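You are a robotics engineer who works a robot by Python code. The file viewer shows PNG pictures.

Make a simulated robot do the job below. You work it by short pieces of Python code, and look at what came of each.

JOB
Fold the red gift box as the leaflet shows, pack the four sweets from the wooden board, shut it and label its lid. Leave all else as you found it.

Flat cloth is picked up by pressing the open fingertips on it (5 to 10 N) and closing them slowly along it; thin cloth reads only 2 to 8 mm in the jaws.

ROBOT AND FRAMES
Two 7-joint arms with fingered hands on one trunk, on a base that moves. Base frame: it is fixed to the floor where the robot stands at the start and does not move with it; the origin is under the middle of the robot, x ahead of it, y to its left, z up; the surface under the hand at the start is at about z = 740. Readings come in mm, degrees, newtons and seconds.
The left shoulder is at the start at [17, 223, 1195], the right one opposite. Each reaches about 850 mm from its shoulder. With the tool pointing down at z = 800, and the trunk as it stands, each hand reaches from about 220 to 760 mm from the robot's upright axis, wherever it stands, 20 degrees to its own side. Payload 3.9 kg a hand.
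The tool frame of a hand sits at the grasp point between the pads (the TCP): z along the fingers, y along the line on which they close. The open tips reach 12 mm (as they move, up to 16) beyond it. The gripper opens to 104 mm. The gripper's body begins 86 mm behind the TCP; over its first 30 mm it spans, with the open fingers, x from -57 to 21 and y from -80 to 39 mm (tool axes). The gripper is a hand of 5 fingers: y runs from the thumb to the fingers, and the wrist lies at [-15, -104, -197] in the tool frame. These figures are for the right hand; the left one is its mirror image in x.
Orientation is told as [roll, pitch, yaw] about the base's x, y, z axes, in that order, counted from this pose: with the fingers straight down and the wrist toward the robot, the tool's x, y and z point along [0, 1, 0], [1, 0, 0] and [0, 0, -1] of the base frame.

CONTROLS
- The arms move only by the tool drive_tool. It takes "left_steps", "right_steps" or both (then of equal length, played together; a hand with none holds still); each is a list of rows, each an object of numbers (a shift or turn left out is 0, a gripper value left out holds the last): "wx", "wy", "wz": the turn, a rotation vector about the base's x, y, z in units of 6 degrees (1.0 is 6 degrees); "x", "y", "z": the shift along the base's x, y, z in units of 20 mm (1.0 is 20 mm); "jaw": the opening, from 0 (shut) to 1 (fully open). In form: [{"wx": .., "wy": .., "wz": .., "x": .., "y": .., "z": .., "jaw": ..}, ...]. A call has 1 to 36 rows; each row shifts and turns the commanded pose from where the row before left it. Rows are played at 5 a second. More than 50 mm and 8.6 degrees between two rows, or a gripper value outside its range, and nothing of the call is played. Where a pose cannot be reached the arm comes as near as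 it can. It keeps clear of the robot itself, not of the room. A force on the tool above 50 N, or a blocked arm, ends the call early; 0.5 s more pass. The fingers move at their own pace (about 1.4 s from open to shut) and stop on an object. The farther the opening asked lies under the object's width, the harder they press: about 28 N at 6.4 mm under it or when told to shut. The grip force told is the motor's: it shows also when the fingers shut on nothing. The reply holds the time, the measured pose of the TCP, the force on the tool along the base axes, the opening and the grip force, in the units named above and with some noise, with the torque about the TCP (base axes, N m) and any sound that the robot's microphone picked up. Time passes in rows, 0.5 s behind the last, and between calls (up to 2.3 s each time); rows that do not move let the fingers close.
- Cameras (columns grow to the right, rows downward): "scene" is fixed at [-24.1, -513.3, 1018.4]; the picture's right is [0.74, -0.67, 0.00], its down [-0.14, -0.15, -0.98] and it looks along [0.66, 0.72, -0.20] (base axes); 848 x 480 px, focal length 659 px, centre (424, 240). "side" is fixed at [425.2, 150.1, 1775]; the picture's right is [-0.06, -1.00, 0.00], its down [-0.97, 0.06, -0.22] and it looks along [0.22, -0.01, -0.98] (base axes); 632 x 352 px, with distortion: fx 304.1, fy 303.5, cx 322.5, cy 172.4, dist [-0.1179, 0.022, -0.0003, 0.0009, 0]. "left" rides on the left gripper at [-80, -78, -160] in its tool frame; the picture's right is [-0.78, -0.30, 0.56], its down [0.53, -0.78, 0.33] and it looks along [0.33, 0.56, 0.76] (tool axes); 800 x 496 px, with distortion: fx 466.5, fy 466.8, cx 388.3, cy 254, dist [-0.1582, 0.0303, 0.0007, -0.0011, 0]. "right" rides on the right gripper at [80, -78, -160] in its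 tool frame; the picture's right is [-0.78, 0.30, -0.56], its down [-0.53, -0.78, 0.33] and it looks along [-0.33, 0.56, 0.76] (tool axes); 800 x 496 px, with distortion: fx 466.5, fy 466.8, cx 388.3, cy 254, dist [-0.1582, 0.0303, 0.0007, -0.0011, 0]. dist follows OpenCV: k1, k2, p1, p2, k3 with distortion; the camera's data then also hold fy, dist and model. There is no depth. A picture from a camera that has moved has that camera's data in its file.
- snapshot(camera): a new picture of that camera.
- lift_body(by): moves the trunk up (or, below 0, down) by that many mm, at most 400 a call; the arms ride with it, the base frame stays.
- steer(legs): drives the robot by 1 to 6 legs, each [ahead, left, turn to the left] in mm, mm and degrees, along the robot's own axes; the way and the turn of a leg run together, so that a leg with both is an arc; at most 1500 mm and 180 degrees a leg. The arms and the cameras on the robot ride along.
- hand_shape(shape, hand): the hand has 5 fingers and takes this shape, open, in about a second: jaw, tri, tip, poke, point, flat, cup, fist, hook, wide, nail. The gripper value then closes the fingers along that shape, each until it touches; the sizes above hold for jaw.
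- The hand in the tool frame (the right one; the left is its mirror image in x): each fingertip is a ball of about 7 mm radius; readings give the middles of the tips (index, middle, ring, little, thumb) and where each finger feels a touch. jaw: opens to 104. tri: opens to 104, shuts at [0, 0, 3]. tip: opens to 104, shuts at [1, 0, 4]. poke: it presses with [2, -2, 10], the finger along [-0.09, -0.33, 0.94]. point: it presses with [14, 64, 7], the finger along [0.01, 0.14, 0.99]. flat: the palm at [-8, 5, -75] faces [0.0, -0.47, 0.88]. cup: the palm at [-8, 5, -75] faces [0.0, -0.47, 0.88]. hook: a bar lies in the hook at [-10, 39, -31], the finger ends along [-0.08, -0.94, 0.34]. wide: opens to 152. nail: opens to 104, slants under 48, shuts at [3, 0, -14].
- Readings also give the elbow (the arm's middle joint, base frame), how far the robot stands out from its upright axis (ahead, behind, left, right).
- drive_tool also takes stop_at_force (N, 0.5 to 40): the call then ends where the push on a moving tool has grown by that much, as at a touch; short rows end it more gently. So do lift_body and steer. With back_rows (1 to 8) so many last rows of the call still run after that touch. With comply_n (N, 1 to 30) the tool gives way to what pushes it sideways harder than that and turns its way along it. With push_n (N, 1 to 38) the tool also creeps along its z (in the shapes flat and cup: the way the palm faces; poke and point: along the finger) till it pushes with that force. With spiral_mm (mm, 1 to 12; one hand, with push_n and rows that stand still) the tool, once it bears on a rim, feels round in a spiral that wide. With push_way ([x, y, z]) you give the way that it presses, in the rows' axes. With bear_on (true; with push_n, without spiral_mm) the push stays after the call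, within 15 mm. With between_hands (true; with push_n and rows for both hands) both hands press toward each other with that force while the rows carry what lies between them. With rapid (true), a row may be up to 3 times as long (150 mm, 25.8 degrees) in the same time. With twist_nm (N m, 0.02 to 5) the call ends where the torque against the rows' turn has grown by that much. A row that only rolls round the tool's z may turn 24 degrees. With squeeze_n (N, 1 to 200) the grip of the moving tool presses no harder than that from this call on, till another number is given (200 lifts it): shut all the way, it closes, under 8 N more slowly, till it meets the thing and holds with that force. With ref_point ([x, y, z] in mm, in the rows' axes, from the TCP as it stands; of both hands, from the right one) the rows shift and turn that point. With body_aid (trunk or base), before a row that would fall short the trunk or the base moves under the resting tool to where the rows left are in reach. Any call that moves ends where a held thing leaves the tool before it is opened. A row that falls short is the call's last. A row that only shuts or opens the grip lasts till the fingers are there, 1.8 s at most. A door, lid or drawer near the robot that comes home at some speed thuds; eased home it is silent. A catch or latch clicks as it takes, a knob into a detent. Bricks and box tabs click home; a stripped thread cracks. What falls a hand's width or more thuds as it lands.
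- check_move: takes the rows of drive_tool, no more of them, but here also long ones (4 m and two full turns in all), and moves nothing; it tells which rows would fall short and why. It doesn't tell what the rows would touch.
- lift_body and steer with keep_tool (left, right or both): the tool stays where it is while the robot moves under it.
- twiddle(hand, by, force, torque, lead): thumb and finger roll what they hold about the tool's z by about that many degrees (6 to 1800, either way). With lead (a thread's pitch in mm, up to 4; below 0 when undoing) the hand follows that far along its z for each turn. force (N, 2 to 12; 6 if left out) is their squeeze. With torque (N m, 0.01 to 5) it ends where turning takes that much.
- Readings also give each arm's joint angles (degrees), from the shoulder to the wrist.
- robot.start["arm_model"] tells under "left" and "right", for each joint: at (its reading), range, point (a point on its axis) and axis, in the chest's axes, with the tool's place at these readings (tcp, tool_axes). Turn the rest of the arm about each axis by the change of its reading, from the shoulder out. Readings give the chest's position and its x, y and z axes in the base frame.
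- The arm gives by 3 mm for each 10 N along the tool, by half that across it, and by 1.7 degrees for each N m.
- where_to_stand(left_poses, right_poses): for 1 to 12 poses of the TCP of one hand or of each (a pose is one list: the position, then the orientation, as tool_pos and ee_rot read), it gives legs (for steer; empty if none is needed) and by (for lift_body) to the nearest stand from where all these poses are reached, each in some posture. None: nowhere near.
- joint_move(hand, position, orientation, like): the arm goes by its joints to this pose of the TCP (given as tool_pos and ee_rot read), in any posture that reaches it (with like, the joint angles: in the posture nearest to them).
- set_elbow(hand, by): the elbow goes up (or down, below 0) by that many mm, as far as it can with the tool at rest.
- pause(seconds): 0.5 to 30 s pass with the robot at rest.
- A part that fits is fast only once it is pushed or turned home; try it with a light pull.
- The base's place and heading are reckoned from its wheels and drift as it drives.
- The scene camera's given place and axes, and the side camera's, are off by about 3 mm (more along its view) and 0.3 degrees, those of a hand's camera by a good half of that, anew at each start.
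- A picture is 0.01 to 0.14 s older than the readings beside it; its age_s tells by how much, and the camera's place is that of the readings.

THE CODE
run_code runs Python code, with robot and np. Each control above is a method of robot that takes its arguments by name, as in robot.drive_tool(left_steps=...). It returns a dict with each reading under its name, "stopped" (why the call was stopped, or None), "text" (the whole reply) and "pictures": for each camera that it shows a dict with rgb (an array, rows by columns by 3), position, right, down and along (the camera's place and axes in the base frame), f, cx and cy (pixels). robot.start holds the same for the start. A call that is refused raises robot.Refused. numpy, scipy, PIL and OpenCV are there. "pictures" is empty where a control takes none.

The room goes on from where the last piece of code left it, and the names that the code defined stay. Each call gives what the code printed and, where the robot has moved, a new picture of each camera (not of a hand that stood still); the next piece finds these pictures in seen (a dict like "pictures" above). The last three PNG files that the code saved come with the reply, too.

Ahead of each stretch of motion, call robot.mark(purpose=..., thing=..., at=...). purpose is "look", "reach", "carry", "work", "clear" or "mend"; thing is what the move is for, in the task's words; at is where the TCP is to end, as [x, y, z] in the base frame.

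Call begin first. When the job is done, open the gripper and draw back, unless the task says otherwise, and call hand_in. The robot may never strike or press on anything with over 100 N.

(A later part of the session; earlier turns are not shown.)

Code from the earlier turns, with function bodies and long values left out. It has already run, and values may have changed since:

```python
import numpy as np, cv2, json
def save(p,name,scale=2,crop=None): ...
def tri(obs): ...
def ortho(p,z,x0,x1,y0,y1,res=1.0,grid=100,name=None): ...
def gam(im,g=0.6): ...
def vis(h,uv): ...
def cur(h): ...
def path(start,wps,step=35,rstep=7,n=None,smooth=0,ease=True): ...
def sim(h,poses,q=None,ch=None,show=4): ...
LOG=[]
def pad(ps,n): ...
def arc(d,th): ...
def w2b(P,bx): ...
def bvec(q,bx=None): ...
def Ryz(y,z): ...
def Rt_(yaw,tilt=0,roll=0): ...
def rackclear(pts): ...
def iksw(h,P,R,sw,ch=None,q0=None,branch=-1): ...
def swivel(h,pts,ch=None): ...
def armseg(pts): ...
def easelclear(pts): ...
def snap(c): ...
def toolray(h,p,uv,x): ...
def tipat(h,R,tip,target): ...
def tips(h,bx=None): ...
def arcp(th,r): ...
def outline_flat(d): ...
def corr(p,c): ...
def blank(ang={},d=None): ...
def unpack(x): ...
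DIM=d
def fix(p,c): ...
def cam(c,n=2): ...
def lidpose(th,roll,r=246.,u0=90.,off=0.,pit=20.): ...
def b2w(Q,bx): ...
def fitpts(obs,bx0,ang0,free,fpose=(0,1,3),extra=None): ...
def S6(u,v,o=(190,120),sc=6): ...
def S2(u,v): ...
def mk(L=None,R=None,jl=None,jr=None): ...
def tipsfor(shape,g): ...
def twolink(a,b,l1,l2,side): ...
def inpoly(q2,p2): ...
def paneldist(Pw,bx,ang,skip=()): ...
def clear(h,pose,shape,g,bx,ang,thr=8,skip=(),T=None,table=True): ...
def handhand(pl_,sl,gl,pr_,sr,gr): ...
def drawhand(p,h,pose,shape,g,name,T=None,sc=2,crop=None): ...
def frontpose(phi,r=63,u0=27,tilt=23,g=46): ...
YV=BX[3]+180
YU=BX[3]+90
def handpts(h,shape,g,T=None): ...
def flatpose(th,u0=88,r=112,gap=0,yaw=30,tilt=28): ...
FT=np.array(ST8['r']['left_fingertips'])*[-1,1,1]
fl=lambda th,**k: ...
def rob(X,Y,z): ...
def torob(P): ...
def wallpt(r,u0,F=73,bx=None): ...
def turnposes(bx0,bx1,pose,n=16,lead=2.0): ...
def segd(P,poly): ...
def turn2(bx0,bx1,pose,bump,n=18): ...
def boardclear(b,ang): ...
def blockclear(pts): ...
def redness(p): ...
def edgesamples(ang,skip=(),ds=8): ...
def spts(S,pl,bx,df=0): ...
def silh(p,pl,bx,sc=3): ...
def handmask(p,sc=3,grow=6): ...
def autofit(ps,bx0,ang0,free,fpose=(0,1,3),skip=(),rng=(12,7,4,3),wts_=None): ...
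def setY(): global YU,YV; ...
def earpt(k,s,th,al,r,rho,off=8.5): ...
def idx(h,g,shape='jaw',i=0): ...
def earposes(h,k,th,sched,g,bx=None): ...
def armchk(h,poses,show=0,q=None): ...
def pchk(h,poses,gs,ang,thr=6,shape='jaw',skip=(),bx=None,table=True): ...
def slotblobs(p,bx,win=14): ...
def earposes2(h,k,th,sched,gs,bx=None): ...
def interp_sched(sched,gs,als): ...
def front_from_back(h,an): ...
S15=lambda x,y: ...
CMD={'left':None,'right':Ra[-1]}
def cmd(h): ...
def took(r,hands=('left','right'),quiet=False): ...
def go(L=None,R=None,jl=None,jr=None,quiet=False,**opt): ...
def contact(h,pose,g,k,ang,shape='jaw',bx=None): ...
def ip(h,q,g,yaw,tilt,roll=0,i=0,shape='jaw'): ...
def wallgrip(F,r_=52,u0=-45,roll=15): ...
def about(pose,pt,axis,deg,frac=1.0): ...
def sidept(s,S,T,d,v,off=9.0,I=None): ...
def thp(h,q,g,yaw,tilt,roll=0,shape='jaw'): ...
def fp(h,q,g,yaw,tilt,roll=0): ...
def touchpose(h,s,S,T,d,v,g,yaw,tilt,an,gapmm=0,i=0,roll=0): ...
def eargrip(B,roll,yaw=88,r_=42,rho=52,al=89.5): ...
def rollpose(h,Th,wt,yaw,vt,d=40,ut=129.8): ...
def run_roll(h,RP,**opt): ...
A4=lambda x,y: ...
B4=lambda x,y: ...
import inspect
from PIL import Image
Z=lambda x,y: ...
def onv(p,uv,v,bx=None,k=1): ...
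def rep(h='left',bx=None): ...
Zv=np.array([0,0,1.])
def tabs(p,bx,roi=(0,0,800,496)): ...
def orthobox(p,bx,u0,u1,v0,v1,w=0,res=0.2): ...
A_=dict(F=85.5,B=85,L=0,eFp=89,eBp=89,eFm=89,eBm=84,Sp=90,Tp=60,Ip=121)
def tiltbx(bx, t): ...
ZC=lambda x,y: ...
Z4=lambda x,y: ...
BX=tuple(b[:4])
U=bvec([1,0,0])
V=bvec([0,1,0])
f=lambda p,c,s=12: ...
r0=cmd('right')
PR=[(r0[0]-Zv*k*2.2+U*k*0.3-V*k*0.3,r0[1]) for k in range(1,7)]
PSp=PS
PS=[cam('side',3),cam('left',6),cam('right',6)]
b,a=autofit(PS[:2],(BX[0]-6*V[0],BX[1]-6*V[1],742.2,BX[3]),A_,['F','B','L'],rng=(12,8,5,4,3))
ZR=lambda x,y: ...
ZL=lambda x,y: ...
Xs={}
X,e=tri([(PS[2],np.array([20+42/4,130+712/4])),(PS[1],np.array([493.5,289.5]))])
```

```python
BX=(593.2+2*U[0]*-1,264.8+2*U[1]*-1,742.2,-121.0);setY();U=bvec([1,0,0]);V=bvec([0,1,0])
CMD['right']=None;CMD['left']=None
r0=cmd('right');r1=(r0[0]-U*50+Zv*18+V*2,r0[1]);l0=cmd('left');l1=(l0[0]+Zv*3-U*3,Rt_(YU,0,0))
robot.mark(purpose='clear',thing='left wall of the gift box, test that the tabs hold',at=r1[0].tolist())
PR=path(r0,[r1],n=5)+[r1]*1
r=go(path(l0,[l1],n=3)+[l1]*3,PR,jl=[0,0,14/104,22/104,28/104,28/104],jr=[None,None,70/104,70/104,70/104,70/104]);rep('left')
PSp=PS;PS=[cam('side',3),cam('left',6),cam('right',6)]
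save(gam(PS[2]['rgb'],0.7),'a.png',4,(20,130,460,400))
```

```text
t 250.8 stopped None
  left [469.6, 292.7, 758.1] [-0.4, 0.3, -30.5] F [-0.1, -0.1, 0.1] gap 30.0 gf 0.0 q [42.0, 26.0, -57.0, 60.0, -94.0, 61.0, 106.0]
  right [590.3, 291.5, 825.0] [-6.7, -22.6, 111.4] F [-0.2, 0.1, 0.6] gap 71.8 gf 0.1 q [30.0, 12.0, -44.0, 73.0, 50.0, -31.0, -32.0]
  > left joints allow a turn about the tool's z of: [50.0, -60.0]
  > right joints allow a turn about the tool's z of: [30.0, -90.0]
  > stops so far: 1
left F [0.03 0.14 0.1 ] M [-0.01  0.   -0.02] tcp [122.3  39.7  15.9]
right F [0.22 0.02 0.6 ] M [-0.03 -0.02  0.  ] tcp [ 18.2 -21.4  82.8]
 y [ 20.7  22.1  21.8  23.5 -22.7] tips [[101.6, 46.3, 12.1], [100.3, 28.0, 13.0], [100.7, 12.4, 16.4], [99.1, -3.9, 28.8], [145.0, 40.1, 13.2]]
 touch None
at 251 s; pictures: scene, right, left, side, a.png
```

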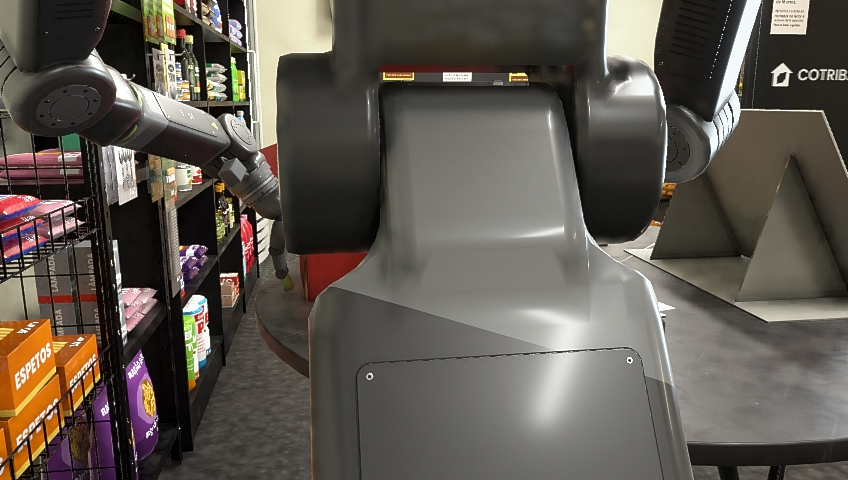

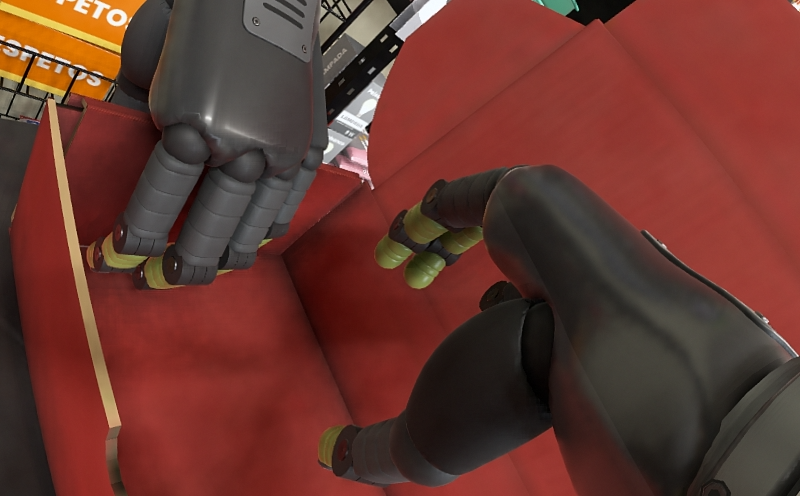

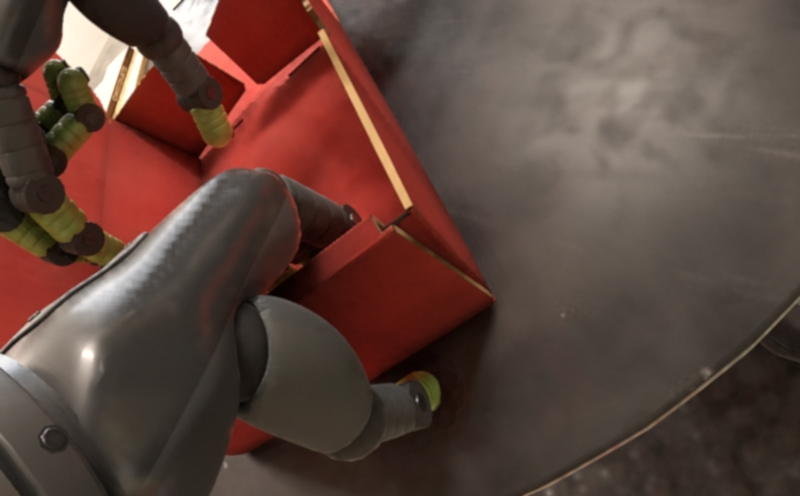

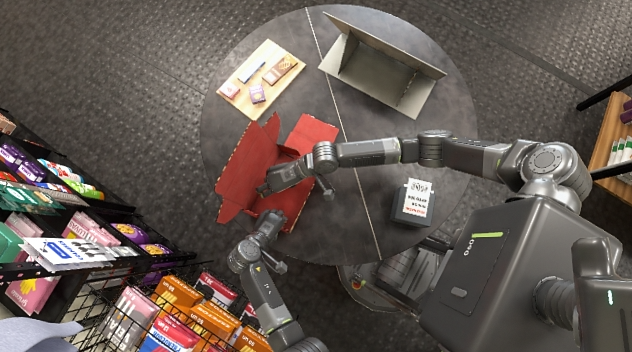

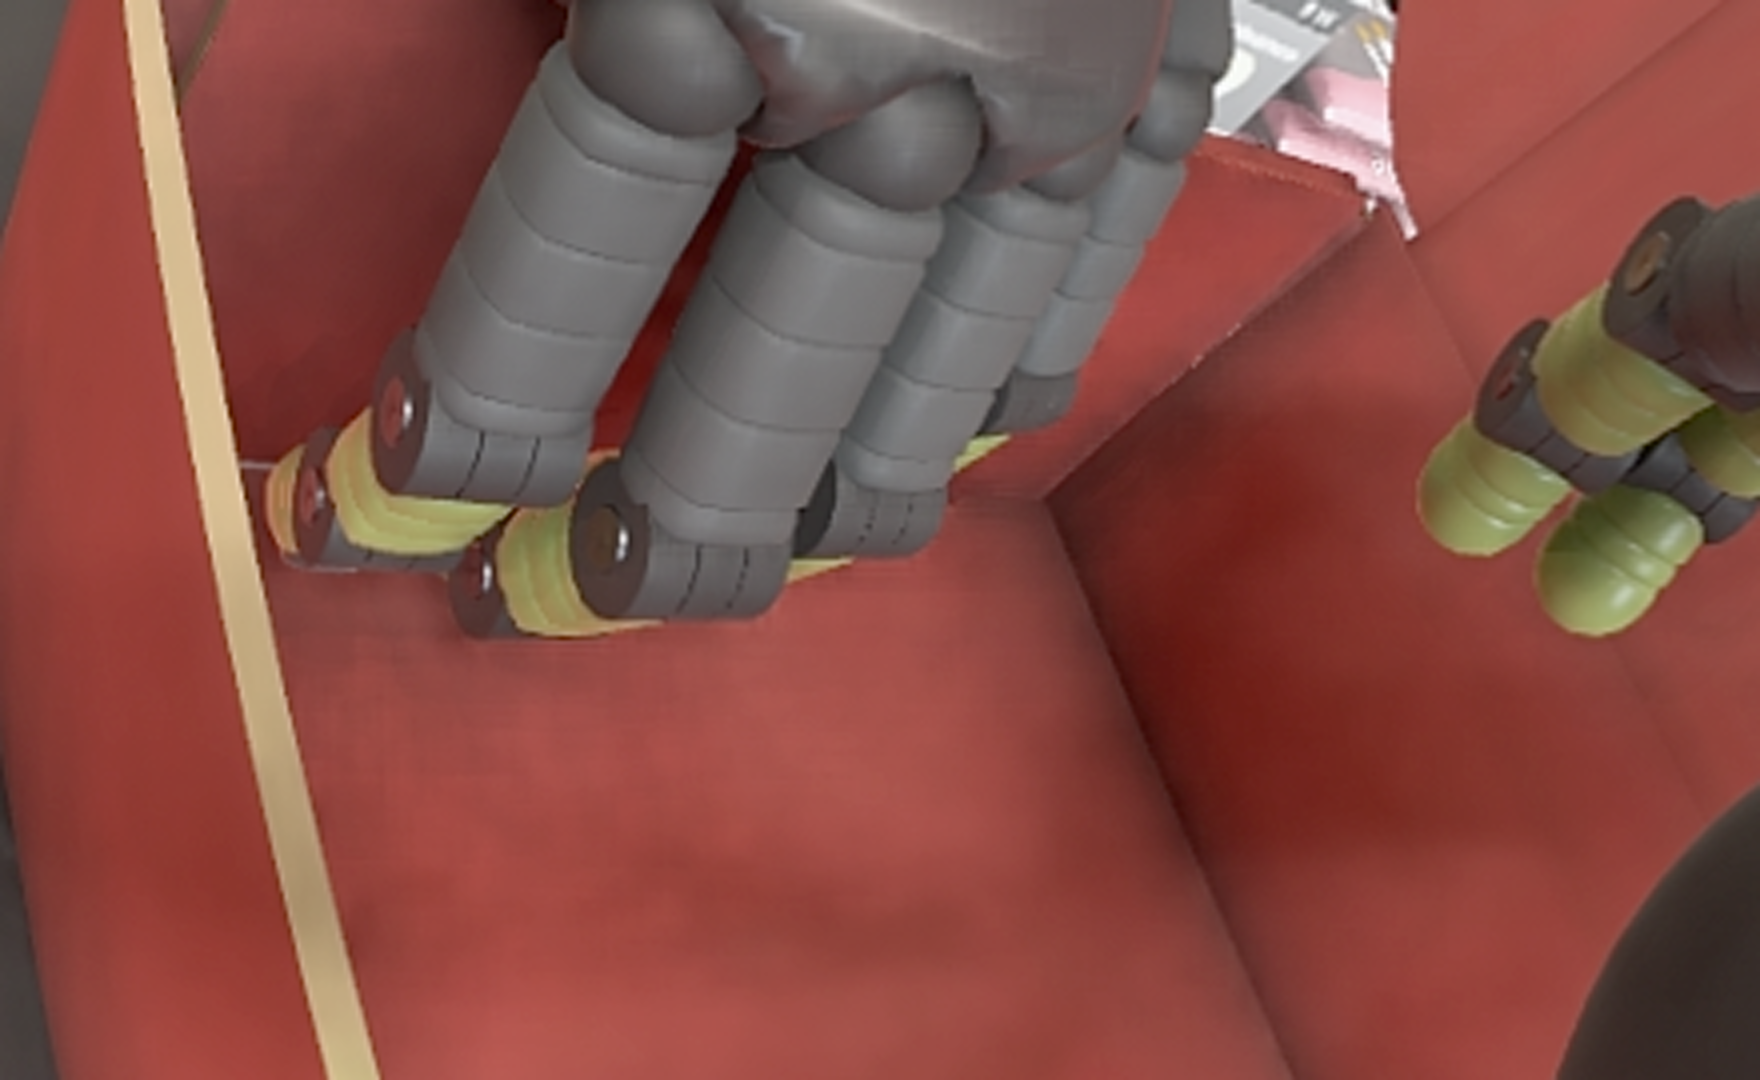

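```python
print(FT)
for r_ in LOG:
    for h in ('left','right'):
        if r_[h+'_shape']=='flat': print(r_['time'],h,r_[h+'_fingertips'],r_.get(h+'_touch'),r_[h+'_finger_gap'])
b,a=autofit(PS[:2],BX,A_,['F','B','L'],rng=(8,5,4,3))
save(gam(PS[2]['rgb'],0.6),'a.png',20,(65,230,115,265))
save(gam(PS[2]['rgb'],0.7),'b.png',16,(40,80,110,130))
print(PS[2]['rgb'][240:254,82:86].mean(1).round().tolist())
```

```text
[[ 12.2  95.9 -23.8]
 [-10.8 106.2 -18.4]
 [-32.5  97.7 -24.5]
 [-55.3  76.3 -36. ]
 [ 41.3  57.2 -47.5]]
76.7 left [[-10.1, 91.9, -20.0], [10.6, 100.5, -12.9], [32.3, 93.0, -19.0], [55.7, 68.7, -28.9], [-46.9, 54.1, -47.4]] None 96.0
77.6 left [[-12.2, 95.9, -23.8], [10.8, 106.2, -18.4], [32.5, 97.7, -24.5], [55.3, 76.3, -36.0], [-41.3, 57.2, -47.5]] None 0.0
79.1 left [[-12.2, 95.9, -23.8], [10.8, 106.2, -18.4], [32.5, 97.7, -24.5], [55.3, 76.3, -36.0], [-41.3, 57.2, -47.5]] None 0.0
80.5 left [[-12.2, 95.9, -23.8], [10.8, 106.2, -18.4], [32.5, 97.7, -24.5], [55.3, 76.3, -36.0], [-41.3, 57.2, -47.5]] None 0.0
84.8 left [[-12.4, 97.3, -25.9], [10.8, 106.2, -18.4], [32.5, 97.7, -24.5], [55.3, 76.3, -36.0], [-41.3, 57.2, -47.5]] [[-14.8, 98.3, -20.7], None, None, None, None] 0.0
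87.0 left [[-12.0, 95.9, -24.9], [10.3, 105.6, -20.0], [32.5, 97.7, -24.5], [55.3, 76.3, -36.0], [-39.4, 57.4, -47.6]] [[-14.0, 95.8, -20.6], None, None, None, None] 96.1
89.5 left [[-10.6, 95.7, -23.6], [10.3, 105.6, -20.0], [32.5, 97.7, -24.5], [55.3, 76.3, -36.0], [-39.4, 57.4, -47.6]] None 0.0
90.9 left [[-10.6, 95.7, -23.6], [10.3, 105.6, -20.0], [32.5, 97.7, -24.5], [55.3, 76.3, -36.0], [-39.4, 57.4, -47.6]] None 0.0
94.9 left [[-10.6, 95.7, -23.6], [10.3, 105.6, -20.0], [32.5, 97.7, -24.5], [55.3, 76.3, -36.0], [-39.4, 57.4, -47.6]] None 0.0
pose [ 593.2  268.   742.2 -119.1    0.     0. ] {'F': 85.7, 'B': 85.5, 'L': -0.9} sd [0.3 0.2 0.1 0.7 0.8 1.2] n [269, 93] med 0.56
[[70.0, 18.0, 15.0], [69.0, 16.0, 14.0], [69.0, 17.0, 15.0], [66.0, 16.0, 14.0], [62.0, 16.0, 14.0], [78.0, 38.0, 36.0], [111.0, 74.0, 72.0], [73.0, 34.0, 31.0], [68.0, 26.0, 22.0], [71.0, 26.0, 22.0], [71.0, 25.0, 21.0], [70.0, 24.0, 20.0], [70.0, 24.0, 19.0], [69.0, 23.0, 18.0]]
at 251 s; pictures: a.png, b.png
```

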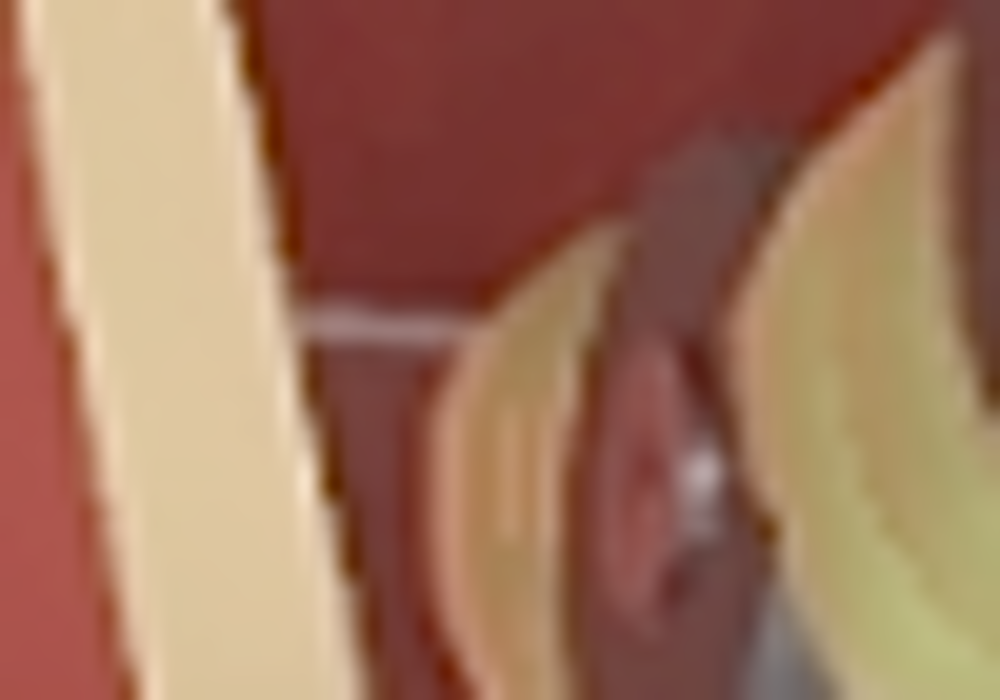

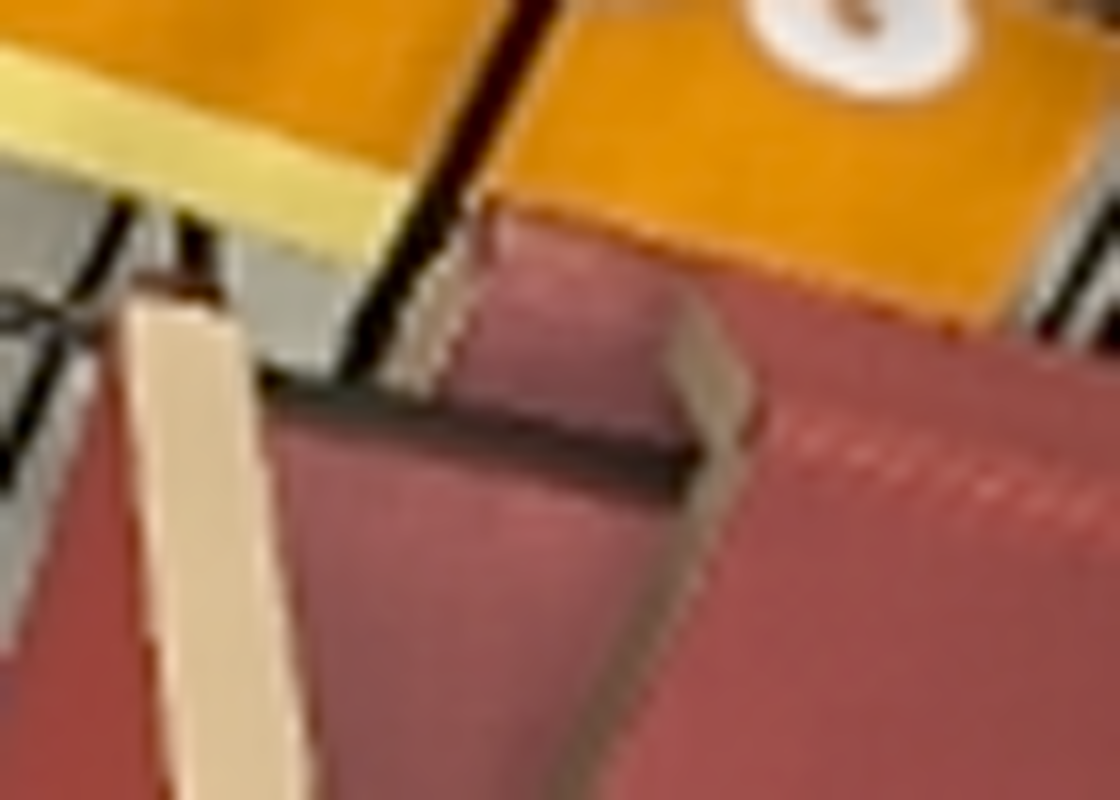

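```python
DIM.update(a=121.0,ae=117.8,ho=79.0,st=6.5,hi=76.6,s0=112.0,s1=116.4)
A_=dict(F=85.5,B=85.5,L=0,eFp=90,eBp=90,eFm=87,eBm=82,Sp=90,Tp=79,Ip=101)
b,a=autofit(PS[:2],b,A_,['F','B','L'],rng=(8,5,4,3));BX=tuple(b[:4]);setY();U=bvec([1,0,0]);V=bvec([0,1,0])
def face(s,S,Th,d,v,off):
    a_=np.radians(S);t=np.radians(S+Th/2);i=np.radians(S+Th);e=lambda x:np.array([s*np.cos(x),0,np.sin(x)])
    return np.array([s*DIM['a'],v,-1.])+e(a_)*DIM['ho']+e(t)*DIM['st']+e(i)*d+np.array([s*np.sin(i),0,-np.cos(i)])*off
def angm(S,Th,base=None): return dict(base or A_,Sm=S,Tm=Th/2,Im=Th/2,eFm=max(87,S-1),eBm=max(82,S-1))
# S,Th,d,v,yaw,tilt,gap
TH=[(8,0,56,58,22,42,60),(20,0,55,57,26,42,60),(35,0,53,55,32,42,60),(50,0,51,53,40,42,60),(65,0,49,50,48,42,60),(80,0,47,47,56,40,60),(91,5,45,45,62,37,60),
    (91,25,43,43,67,31,56),(91,45,42,41,71,25,48),(91,65,40,39,75,17,36),(91,82,39,37,78,8,24),(91,92,38,36,80,0,16)]
def thpose(x): return thp('right',face(-1,x[0],x[1],x[2],x[3],8.6),x[6],x[4],x[5])
def chkseq(h,seq,q=None):
    for p,g,an in seq:
        c=clear(h,p,'jaw',g,BX,an,thr=7)
        print(w2b(p[0],BX).round(),round(g),c[:5])
    return armchk(h,[x[0] for x in seq],q=q)
seq=[(thpose(x),x[6],angm(x[0],x[1])) for x in TH]
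wait=thp('right',[-262,120,12],60,22,42);r0=cmd('right')
PRw=path(r0,[(b2w([-20,0,150],BX),Rt_(YV+50,26,0)),(b2w([-170,110,150],BX),Rt_(YV+32,36,0)),wait],step=40,rstep=7,smooth=1)
o=armchk('right',PRw);o2=chkseq('right',seq,o[-1][0])
fin=thp('right',[-127,30,16],4,88,2);o3=armchk('right',path(seq[-1][0],[fin],n=6),q=o2[-1][0])
print([round(x[1],1) for x in o2+o3])
```

```text
pose [ 592.4  268.3  742.2 -119.1    0.     0. ] {'F': 85.8, 'B': 85.3, 'L': -0.7} sd [0.3 0.2 0.1 0.6 0.9 1.2] n [270, 94] med 0.7
right err 0.1 rack 628 easel 134 block 132 qend [ 10.  51. -56.  84.  60.  26. -12.] elbow [  59. -467. 1049.]
[-253.   34.   37.] 60 [(-10, 'th', 'Im'), (5, 'th', 'table')]
[-245.   34.   66.] 60 [(-8, 'th', 'Im')]
[-226.   33.   98.] 60 [(-7, 'th', 'Im')]
[-199.   33.  125.] 60 [(-3, 'th', 'Im')]
[-166.   33.  144.] 60 [(0, 'th', 'Im')]
[-130.   32.  154.] 60 [(0, 'th', 'Im')]
[-98.  32. 155.] 60 [(0, 'th', 'Im')]
[-80.  32. 147.] 56 [(0, 'th', 'Im')]
[-67.  32. 135.] 48 [(-1, 'th', 'Im')]
[-60.  33. 118.] 36 [(-1, 'th', 'Im'), (1, 'f1', 'Im'), (2, 'f0', 'Im'), (2, 'f2', 'Im')]
[-59.  33. 101.] 24 [(-1, 'f0', 'Im'), (-1, 'f1', 'Im'), (-1, 'th', 'Im'), (3, 'f2', 'Im')]
[-61.  33.  92.] 16 [(-1, 'f1', 'Im'), (-1, 'th', 'Im'), (0, 'f0', 'Im'), (3, 'f2', 'Im')]
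right err 0.1 rack 660 easel 81 block 163 qend [  91.   12. -145.   68.    4.   27.   81.] elbow [ 333. -281. 1253.]
right err 0.0 rack 666 easel 253 block 298 qend [  76.   12. -144.   45.    6.   44.   65.] elbow [ 319. -284. 1171.]
[np.float64(0.0), np.float64(0.0), np.float64(0.0), np.float64(0.1), np.float64(0.0), np.float64(0.0), np.float64(0.0), np.float64(0.1), np.float64(0.0), np.float64(0.1), np.float64(0.1), np.float64(0.0), np.float64(0.0), np.float64(0.0), np.float64(0.0), np.float64(0.0), np.float64(0.0), np.float64(0.0)]
at 251 s; pictures: none, as the robot has not moved
```

```python
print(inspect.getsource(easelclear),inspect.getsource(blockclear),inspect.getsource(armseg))
print([(round(easelclear(x[3])),round(blockclear(x[3])),x[3][5].round().tolist(),x[3][3].round().tolist()) for x in o2])
ortho(PS[0],740,300,1400,-500,700,res=1.0,grid=100,name='a.png');
```

```text
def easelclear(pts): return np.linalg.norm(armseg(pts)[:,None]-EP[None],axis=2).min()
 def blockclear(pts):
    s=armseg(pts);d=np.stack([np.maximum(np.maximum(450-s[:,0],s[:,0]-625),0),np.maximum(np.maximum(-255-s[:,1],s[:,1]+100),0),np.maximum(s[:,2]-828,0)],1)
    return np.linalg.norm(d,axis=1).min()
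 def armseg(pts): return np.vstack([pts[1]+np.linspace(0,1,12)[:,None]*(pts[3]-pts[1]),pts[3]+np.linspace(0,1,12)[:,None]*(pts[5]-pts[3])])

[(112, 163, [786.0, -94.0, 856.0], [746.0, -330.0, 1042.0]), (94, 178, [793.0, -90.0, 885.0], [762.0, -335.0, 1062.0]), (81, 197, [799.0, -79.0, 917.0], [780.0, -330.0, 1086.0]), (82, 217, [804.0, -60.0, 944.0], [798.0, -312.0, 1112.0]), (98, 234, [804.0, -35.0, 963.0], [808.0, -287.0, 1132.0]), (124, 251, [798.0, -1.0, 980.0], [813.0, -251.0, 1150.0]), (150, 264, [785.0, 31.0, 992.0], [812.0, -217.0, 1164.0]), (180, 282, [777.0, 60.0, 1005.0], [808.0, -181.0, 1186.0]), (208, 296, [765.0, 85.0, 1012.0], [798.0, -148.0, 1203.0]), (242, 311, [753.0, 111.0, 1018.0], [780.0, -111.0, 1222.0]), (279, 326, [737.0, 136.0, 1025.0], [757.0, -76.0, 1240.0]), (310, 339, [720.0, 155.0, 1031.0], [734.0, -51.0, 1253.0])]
at 251 s; pictures: a.png
```

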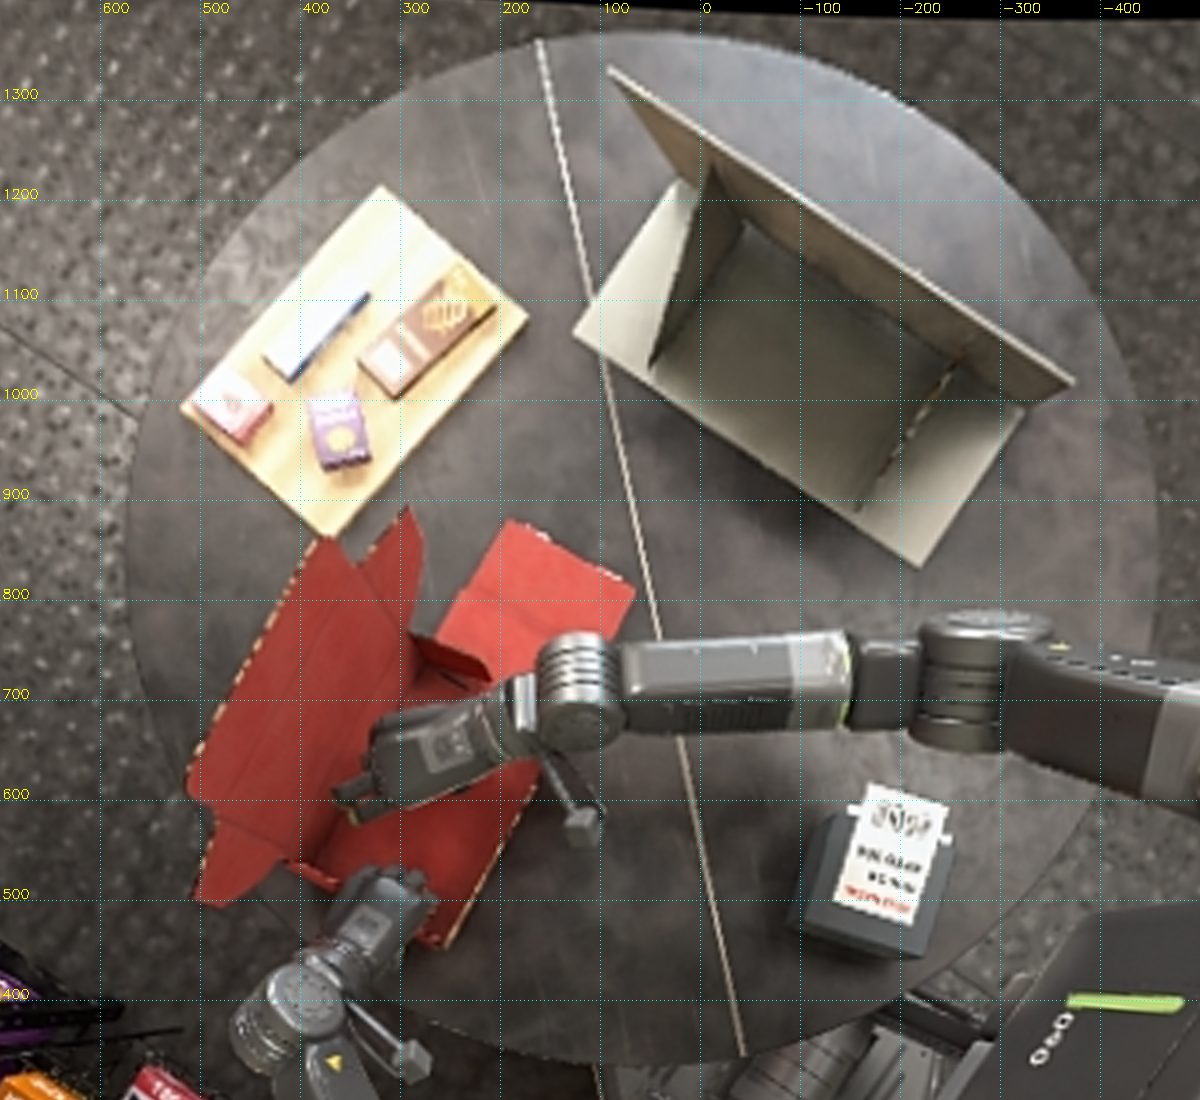

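```python
BN=BX;BT=(580.,236.,742.2,-129.)
BX=BT;setY()
TH[0]=(8,0,56,58,20,48,60);TH[1]=(20,0,55,57,24,46,60);TH[2]=(35,0,53,55,30,44,60)
seq=[(thpose(x),x[6],angm(x[0],x[1])) for x in TH];wait=thp('right',[-262,135,30],60,20,46)
BX=BN;setY();r0=cmd('right')
PRw=path(r0,[(b2w([0,-10,140],BX),Rt_(YV+50,25,-3)),(b2w([-130,120,150],BX),Rt_(YV+25,36,0)),wait],step=42,rstep=7,smooth=1);print(len(PRw))
o=armchk('right',PRw);o2=armchk('right',[x[0] for x in seq],q=o[-1][0]);pchk('right',PRw,66,A_,thr=14,shape='tri')
l0=cmd('left');Rp=Rt_(YU,12,0);cp=b2w([114,22,81.3],BX);press=(cp-Rp@np.array([0,19,-67.6]),Rp);pre=(press[0]+Zv*24,Rp)
print(w2b(press[0],BX));PL=path(l0,[pre],n=6);armchk('left',PL+[press]);pchk('left',PL,[40,55,70,85,100,104],A_,thr=8)
TW=[[-6,86,-12],[11,87,-12],[28,85,-16],[43,78,-32],[0,-85,-13]];print(clear('left',press,'jaw',104,BX,A_,thr=12,T=TW))
print([handhand(pad(PL,len(PRw))[i],'jaw',104,PRw[i],'tri',70)[0] for i in range(len(PRw))])
```

```text
11
right err 0.0 rack 622 easel 199 block 43 qend [-29.  28. -12. 101.  28.  17.  -8.] elbow [-113. -376. 1001.]
right err 0.1 rack 661 easel 110 block 67 qend [  95.   16. -146.   86.   15.    9.   77.] elbow [ 328. -305. 1273.]
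[118.52997411  22.          11.22690006]
left err 0.0 rack 162 easel 730 block 456 qend [ 40.  23. -49.  47. -81.  63.  87.] elbow [ 220.  334. 1038.]
  left 0 [119.  37.  18.] [(6, 'f1', 'base'), (7, 'f0', 'base')]
[(5, 'f3', 'Ip'), (5, 'f3', 'Tp'), (5, 'palm', 'Ip'), (5, 'palm', 'Tp'), (7, 'f0', 'Ip'), (7, 'f0', 'Tp'), (7, 'f2', 'Ip'), (7, 'f2', 'Tp'), (7, 'palm', 'Sp'), (9, 'f1', 'Ip'), (9, 'f1', 'Tp'), (9, 'f3', 'Sp'), (9, 'palm', 'eFp'), (11, 'f0', 'eFp'), (11, 'f3', 'eBp'), (12, 'palm', 'eBp')]
[33, 50, 70, 100, 138, 172, 202, 227, 254, 280, 299]
at 251 s; pictures: none, as the robot has not moved
```

```python
def mkTH(y0):
    return [(8,0,56,58,y0,48,60),(20,0,55,57,y0,46,60),(35,0,53,55,y0+2,44,60),(50,0,51,53,y0+8,42,60),(65,0,49,50,y0+18,41,60),(80,0,47,47,y0+30,39,60),(91,5,45,45,58,36,60),
    (91,25,43,43,65,31,56),(91,45,42,41,70,25,48),(91,65,40,39,75,17,36),(91,82,39,37,78,8,24),(91,92,38,36,80,0,16)]
for bt in [BN,(590,260,742.2,-121.5),(587,252,742.2,-124)]:
  for y0 in (10,18,26):
    BX=bt;setY();TH=mkTH(y0);seq=[thpose(x) for x in TH];wait=thp('right',[-255,112,60],60,y0,42)
    BX=BN;setY();PRw=path(r0,[(b2w([0,-10,140],BX),Rt_(YV+50,25,-3)),(b2w([-130,85,150],BX),Rt_(YV+25,36,0)),wait],step=42,rstep=7,smooth=1)
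    o=sim('right',PRw+seq,show=0);print(np.round(bt,0),y0,'err',round(max(x[1] for x in o),1),'easel',round(min(easelclear(x[3]) for x in o)),'block',round(min(blockclear(x[3]) for x in o)),o[len(PRw)][0].round(),o[-1][0].round())
BX=BN;setY()
```

```text
[ 592.  268.  742. -119.] 10 err 0.1 easel 107 block 104 [  2.  30. -27.  75.  34.  19.  -3.] [  91.   11. -146.   68.    7.   27.   80.]
[ 592.  268.  742. -119.] 18 err 0.1 easel 99 block 137 [ 11.  39. -44.  71.  40.  27.   2.] [  91.   11. -146.   68.    7.   27.   80.]
[ 592.  268.  742. -119.] 26 err 0.1 easel 90 block 146 [ 21.  44. -61.  66.  40.  34.  10.] [  91.   12. -146.   68.    5.   27.   81.]
[ 590.  260.  742. -122.] 10 err 0.1 easel 116 block 85 [ -3.  26. -20.  79.  30.  17.  -4.] [  93.   13. -146.   73.    8.   22.   80.]
[ 590.  260.  742. -122.] 18 err 0.1 easel 109 block 120 [  4.  37. -36.  76.  37.  24.  -0.] [  93.   13. -146.   73.    8.   22.   80.]
[ 590.  260.  742. -122.] 26 err 0.1 easel 94 block 141 [ 14.  44. -53.  72.  40.  32.   6.] [  93.   13. -146.   73.    8.   22.   80.]
[ 587.  252.  742. -124.] 10 err 0.1 easel 138 block 66 [ -8.  23. -14.  83.  26.  16.  -5.] [  93.   14. -146.   77.    9.   17.   80.]
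[ 587.  252.  742. -124.] 18 err 0.0 easel 108 block 100 [ -3.  34. -28.  80.  34.  22.  -2.] [  93.   14. -146.   77.    9.   17.   80.]
[ 587.  252.  742. -124.] 26 err 0.1 easel 101 block 127 [  6.  43. -44.  77.  38.  29.   3.] [  93.   14. -146.   77.    9.   17.   80.]
at 251 s; pictures: none, as the robot has not moved
```

```python
TH=mkTH(16);wait=thp('right',[-255,112,60],60,16,42)
PRw=path(r0,[(b2w([0,-10,140],BX),Rt_(YV+50,25,-3)),(b2w([-130,85,150],BX),Rt_(YV+25,36,0)),wait],step=42,rstep=7,smooth=1)
pchk('right',PRw,66,A_,thr=12,shape='tri');armchk('right',PRw)
PL=path(l0,[(l0[0]+Zv*9-U*2,l0[1]),pre],n=6)
robot.mark(purpose='reach',thing='top of the left wall (left hand); right side panel of the gift box (right hand)',at=pre[0].tolist())
r=go(PL,PRw,jl=[50/104,65/104,80/104,95/104,1,1],jr=60/104)
r=robot.hand_shape(shape='wide',hand='left');took(r,('left',));rep('left')
```

```text
right err 0.0 rack 622 easel 171 block 133 qend [ -8.  38. -21.  96.  40.   4.  -7.] elbow [ -10. -421. 1002.]
t 253.7 stopped None
  left [477.1, 305.6, 777.8] [0.0, -11.7, -29.5] F [-0.4, -0.5, 0.0] gap 97.2 gf 0.0 q [40.0, 25.0, -49.0, 54.0, -82.0, 63.0, 93.0]
  right [765.0, 73.3, 829.3] [0.2, -41.5, 77.0] F [-0.2, -0.1, -0.6] gap 58.8 gf 0.1 q [-8.0, 38.0, -22.0, 96.0, 42.0, 4.0, -9.0]
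  > left joints allow a turn about the tool's z of: [40.0, -50.0]
  > right joints allow a turn about the tool's z of: [40.0, -270.0]
  > stops so far: 1
t 254.7 stopped None
  left [477.3, 305.8, 778.0] [0.1, -11.7, -29.4] F [0.6, -0.2, 0.8] gap 149.1 gf 0.1 q [40.0, 25.0, -49.0, 54.0, -82.0, 63.0, 93.0]
  > stops so far: 1
left F [-0.62 -0.12  0.8 ] M [-0.02 -0.02 -0.03] tcp [118.8  23.3  35.8]
right F [-0.19  0.35 -0.5 ] M [ 0.02 -0.03 -0.03] tcp [-245.6   86.5   87.1]
 y [ 81.9  82.7  80.1  75.3 -83.8] tips [[41.5, 30.9, 66.0], [40.2, 12.5, 64.3], [43.3, -4.2, 66.7], [52.1, -20.9, 85.8], [203.6, 22.7, 31.7]]
 touch None
at 255 s; pictures: scene, right, left, side
```

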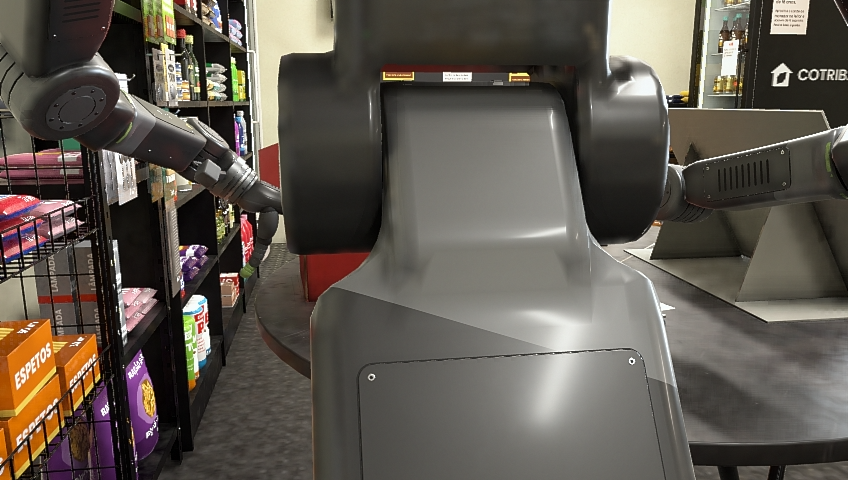

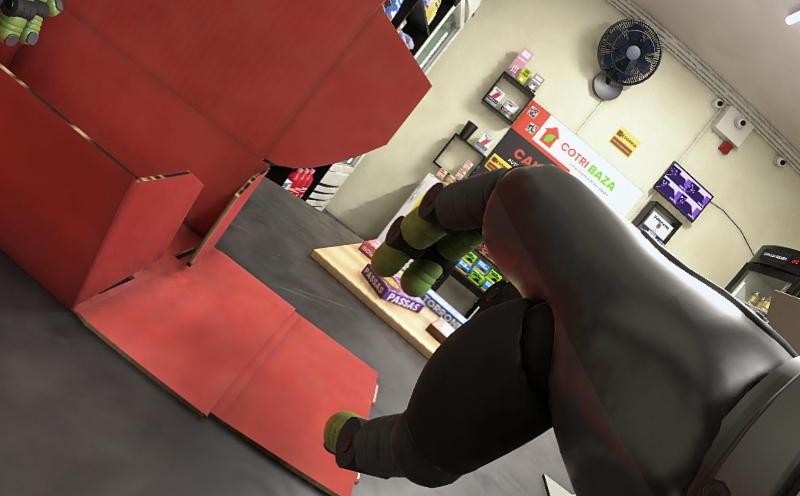

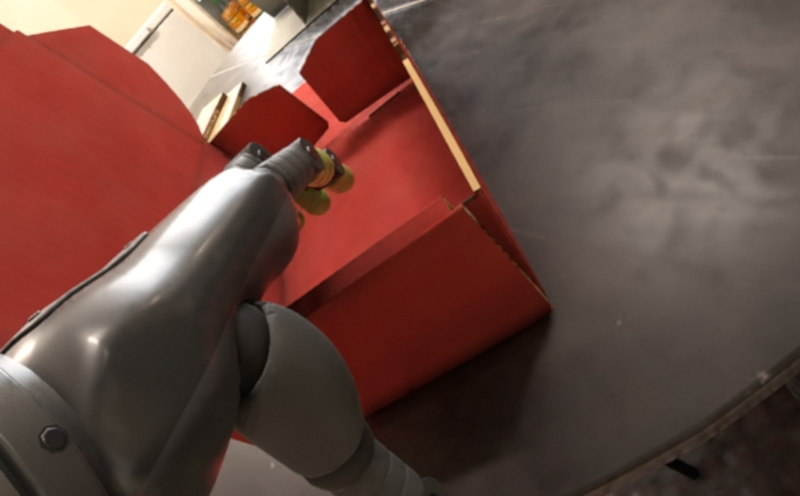

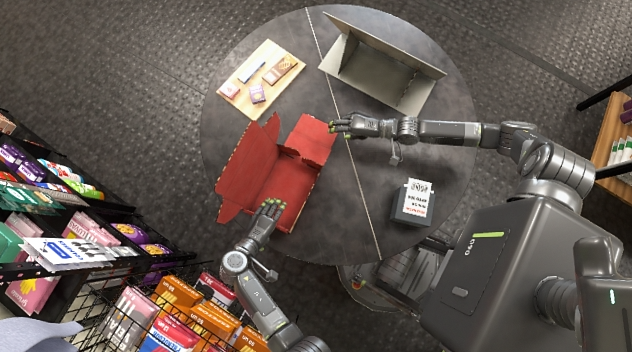

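```python
l0=cmd('left');PL=[(l0[0]-Zv*d,l0[1]) for d in (6,12,16,20,23,26,29,32,35)]
robot.mark(purpose='work',thing='top of the left wall of the gift box',at=(l0[0]-Zv*28).tolist())
r=go(PL,None,stop_at_force=6);rep('left')
```

```text
t 257.4 stopped stopped in row 9 (left hand): the force on the tool changed by as much as was asked; the commanded pose now lies on the row's line, as far along as the tool got
  left [478.2, 308.0, 747.7] [0.5, -12.0, -29.6] F [0.2, -0.2, 2.2] gap 151.3 gf 0.1 q [40.0, 22.0, -49.0, 45.0, -81.0, 63.0, 85.0]
  > left_touch: [-, -, -, [47.5, 19.7, -72.1], -]
  > left joints allow a turn about the tool's z of: [20.0, -40.0]
  > stops so far: 1
  > stopped in row 9 (left hand): the force on the tool changed by as much as was asked; the commanded pose now lies on the row's line, as far along as the tool got
left F [-0.27  0.08  2.2 ] M [-0.06 -0.02 -0.03] tcp [119.1  20.9   5.5]
right F [-0.24  0.44  0.7 ] M [-0.01 -0.   -0.02] tcp [-245.6   86.5   87.5]
 y [ 83.4  83.6  84.6  77.8 -83.1] tips [[40.4, 28.0, 36.2], [39.9, 10.1, 35.6], [39.6, -5.0, 39.4], [50.6, -24.0, 59.2], [203.4, 20.0, 2.6]]
 touch [None, None, None, [47.5, 19.7, -72.1], None]
at 257 s; pictures: scene, left, side
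```

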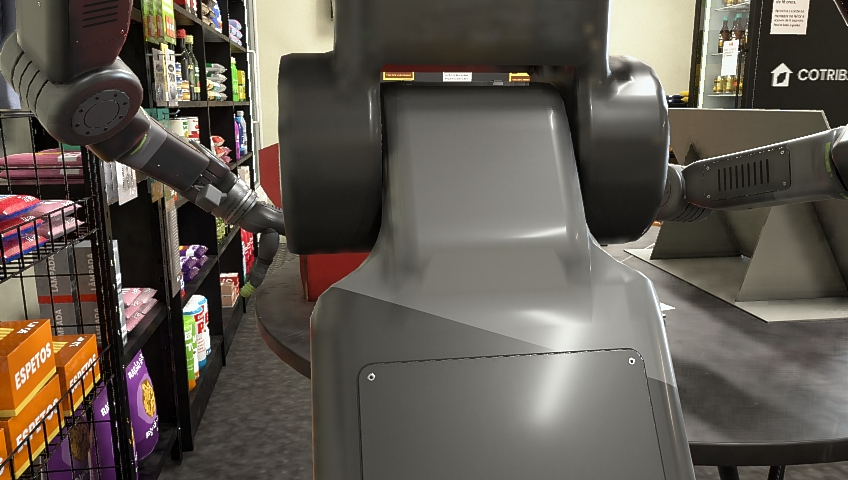

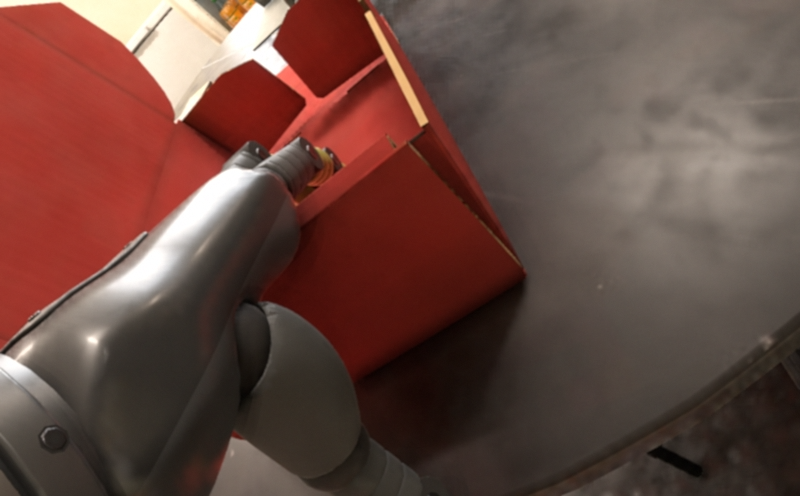

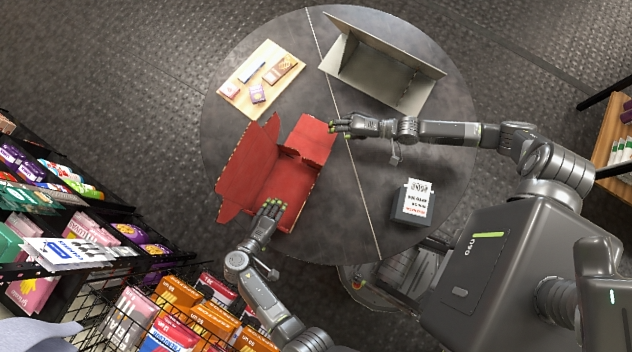

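```python
PSp=[cam('side',3),cam('left',6),cam('right',3)]
l0=cmd('left')
r=go([l0]*7,None,push_n=36,push_way=[0,0,-1]);rep('left')
PS=[cam('side',3),cam('left',6),cam('right',3)]
Image.fromarray(np.hstack([f(PSp[1],(375,115,440,165)),f(PS[1],(375,115,440,165))])).save('b.png')
```

```text
t 259.1 stopped None
  left [482.8, 307.4, 743.7] [1.5, -13.2, -30.0] F [-4.6, -4.0, 35.3] gap 151.3 gf 0.0 q [41.0, 20.0, -48.0, 40.0, -79.0, 63.0, 81.0]
  > left_mean force: [-2.11, -1.5, 25.42]
  > left_touch: [[-10.8, 22.0, -75.0], -, -, [47.4, 20.6, -73.6], -]
  > right_mean force: [-0.06, -0.12, 0.24]
  > left joints allow a turn about the tool's z of: [10.0, -40.0]
  > heard: click, click
  > stops so far: 1
left F [ 2.07  5.73 35.3 ] M [-0.34  0.24 -0.03] tcp [114.8  19.2   1.5]
right F [-0.05  0.09 -0.3 ] M [ 0.01 -0.03  0.  ] tcp [-245.4   89.3   87.1]
 y [ 83.4  83.6  84.6  76.7 -83.1] tips [[36.8, 27.1, 33.7], [36.3, 9.2, 33.4], [35.9, -5.8, 37.5], [48.5, -24.7, 57.6], [199.0, 18.0, -3.2]]
 touch [[-10.8, 22.0, -75.0], None, None, [47.4, 20.6, -73.6], None]
at 259 s; pictures: scene, left, side, b.png
```

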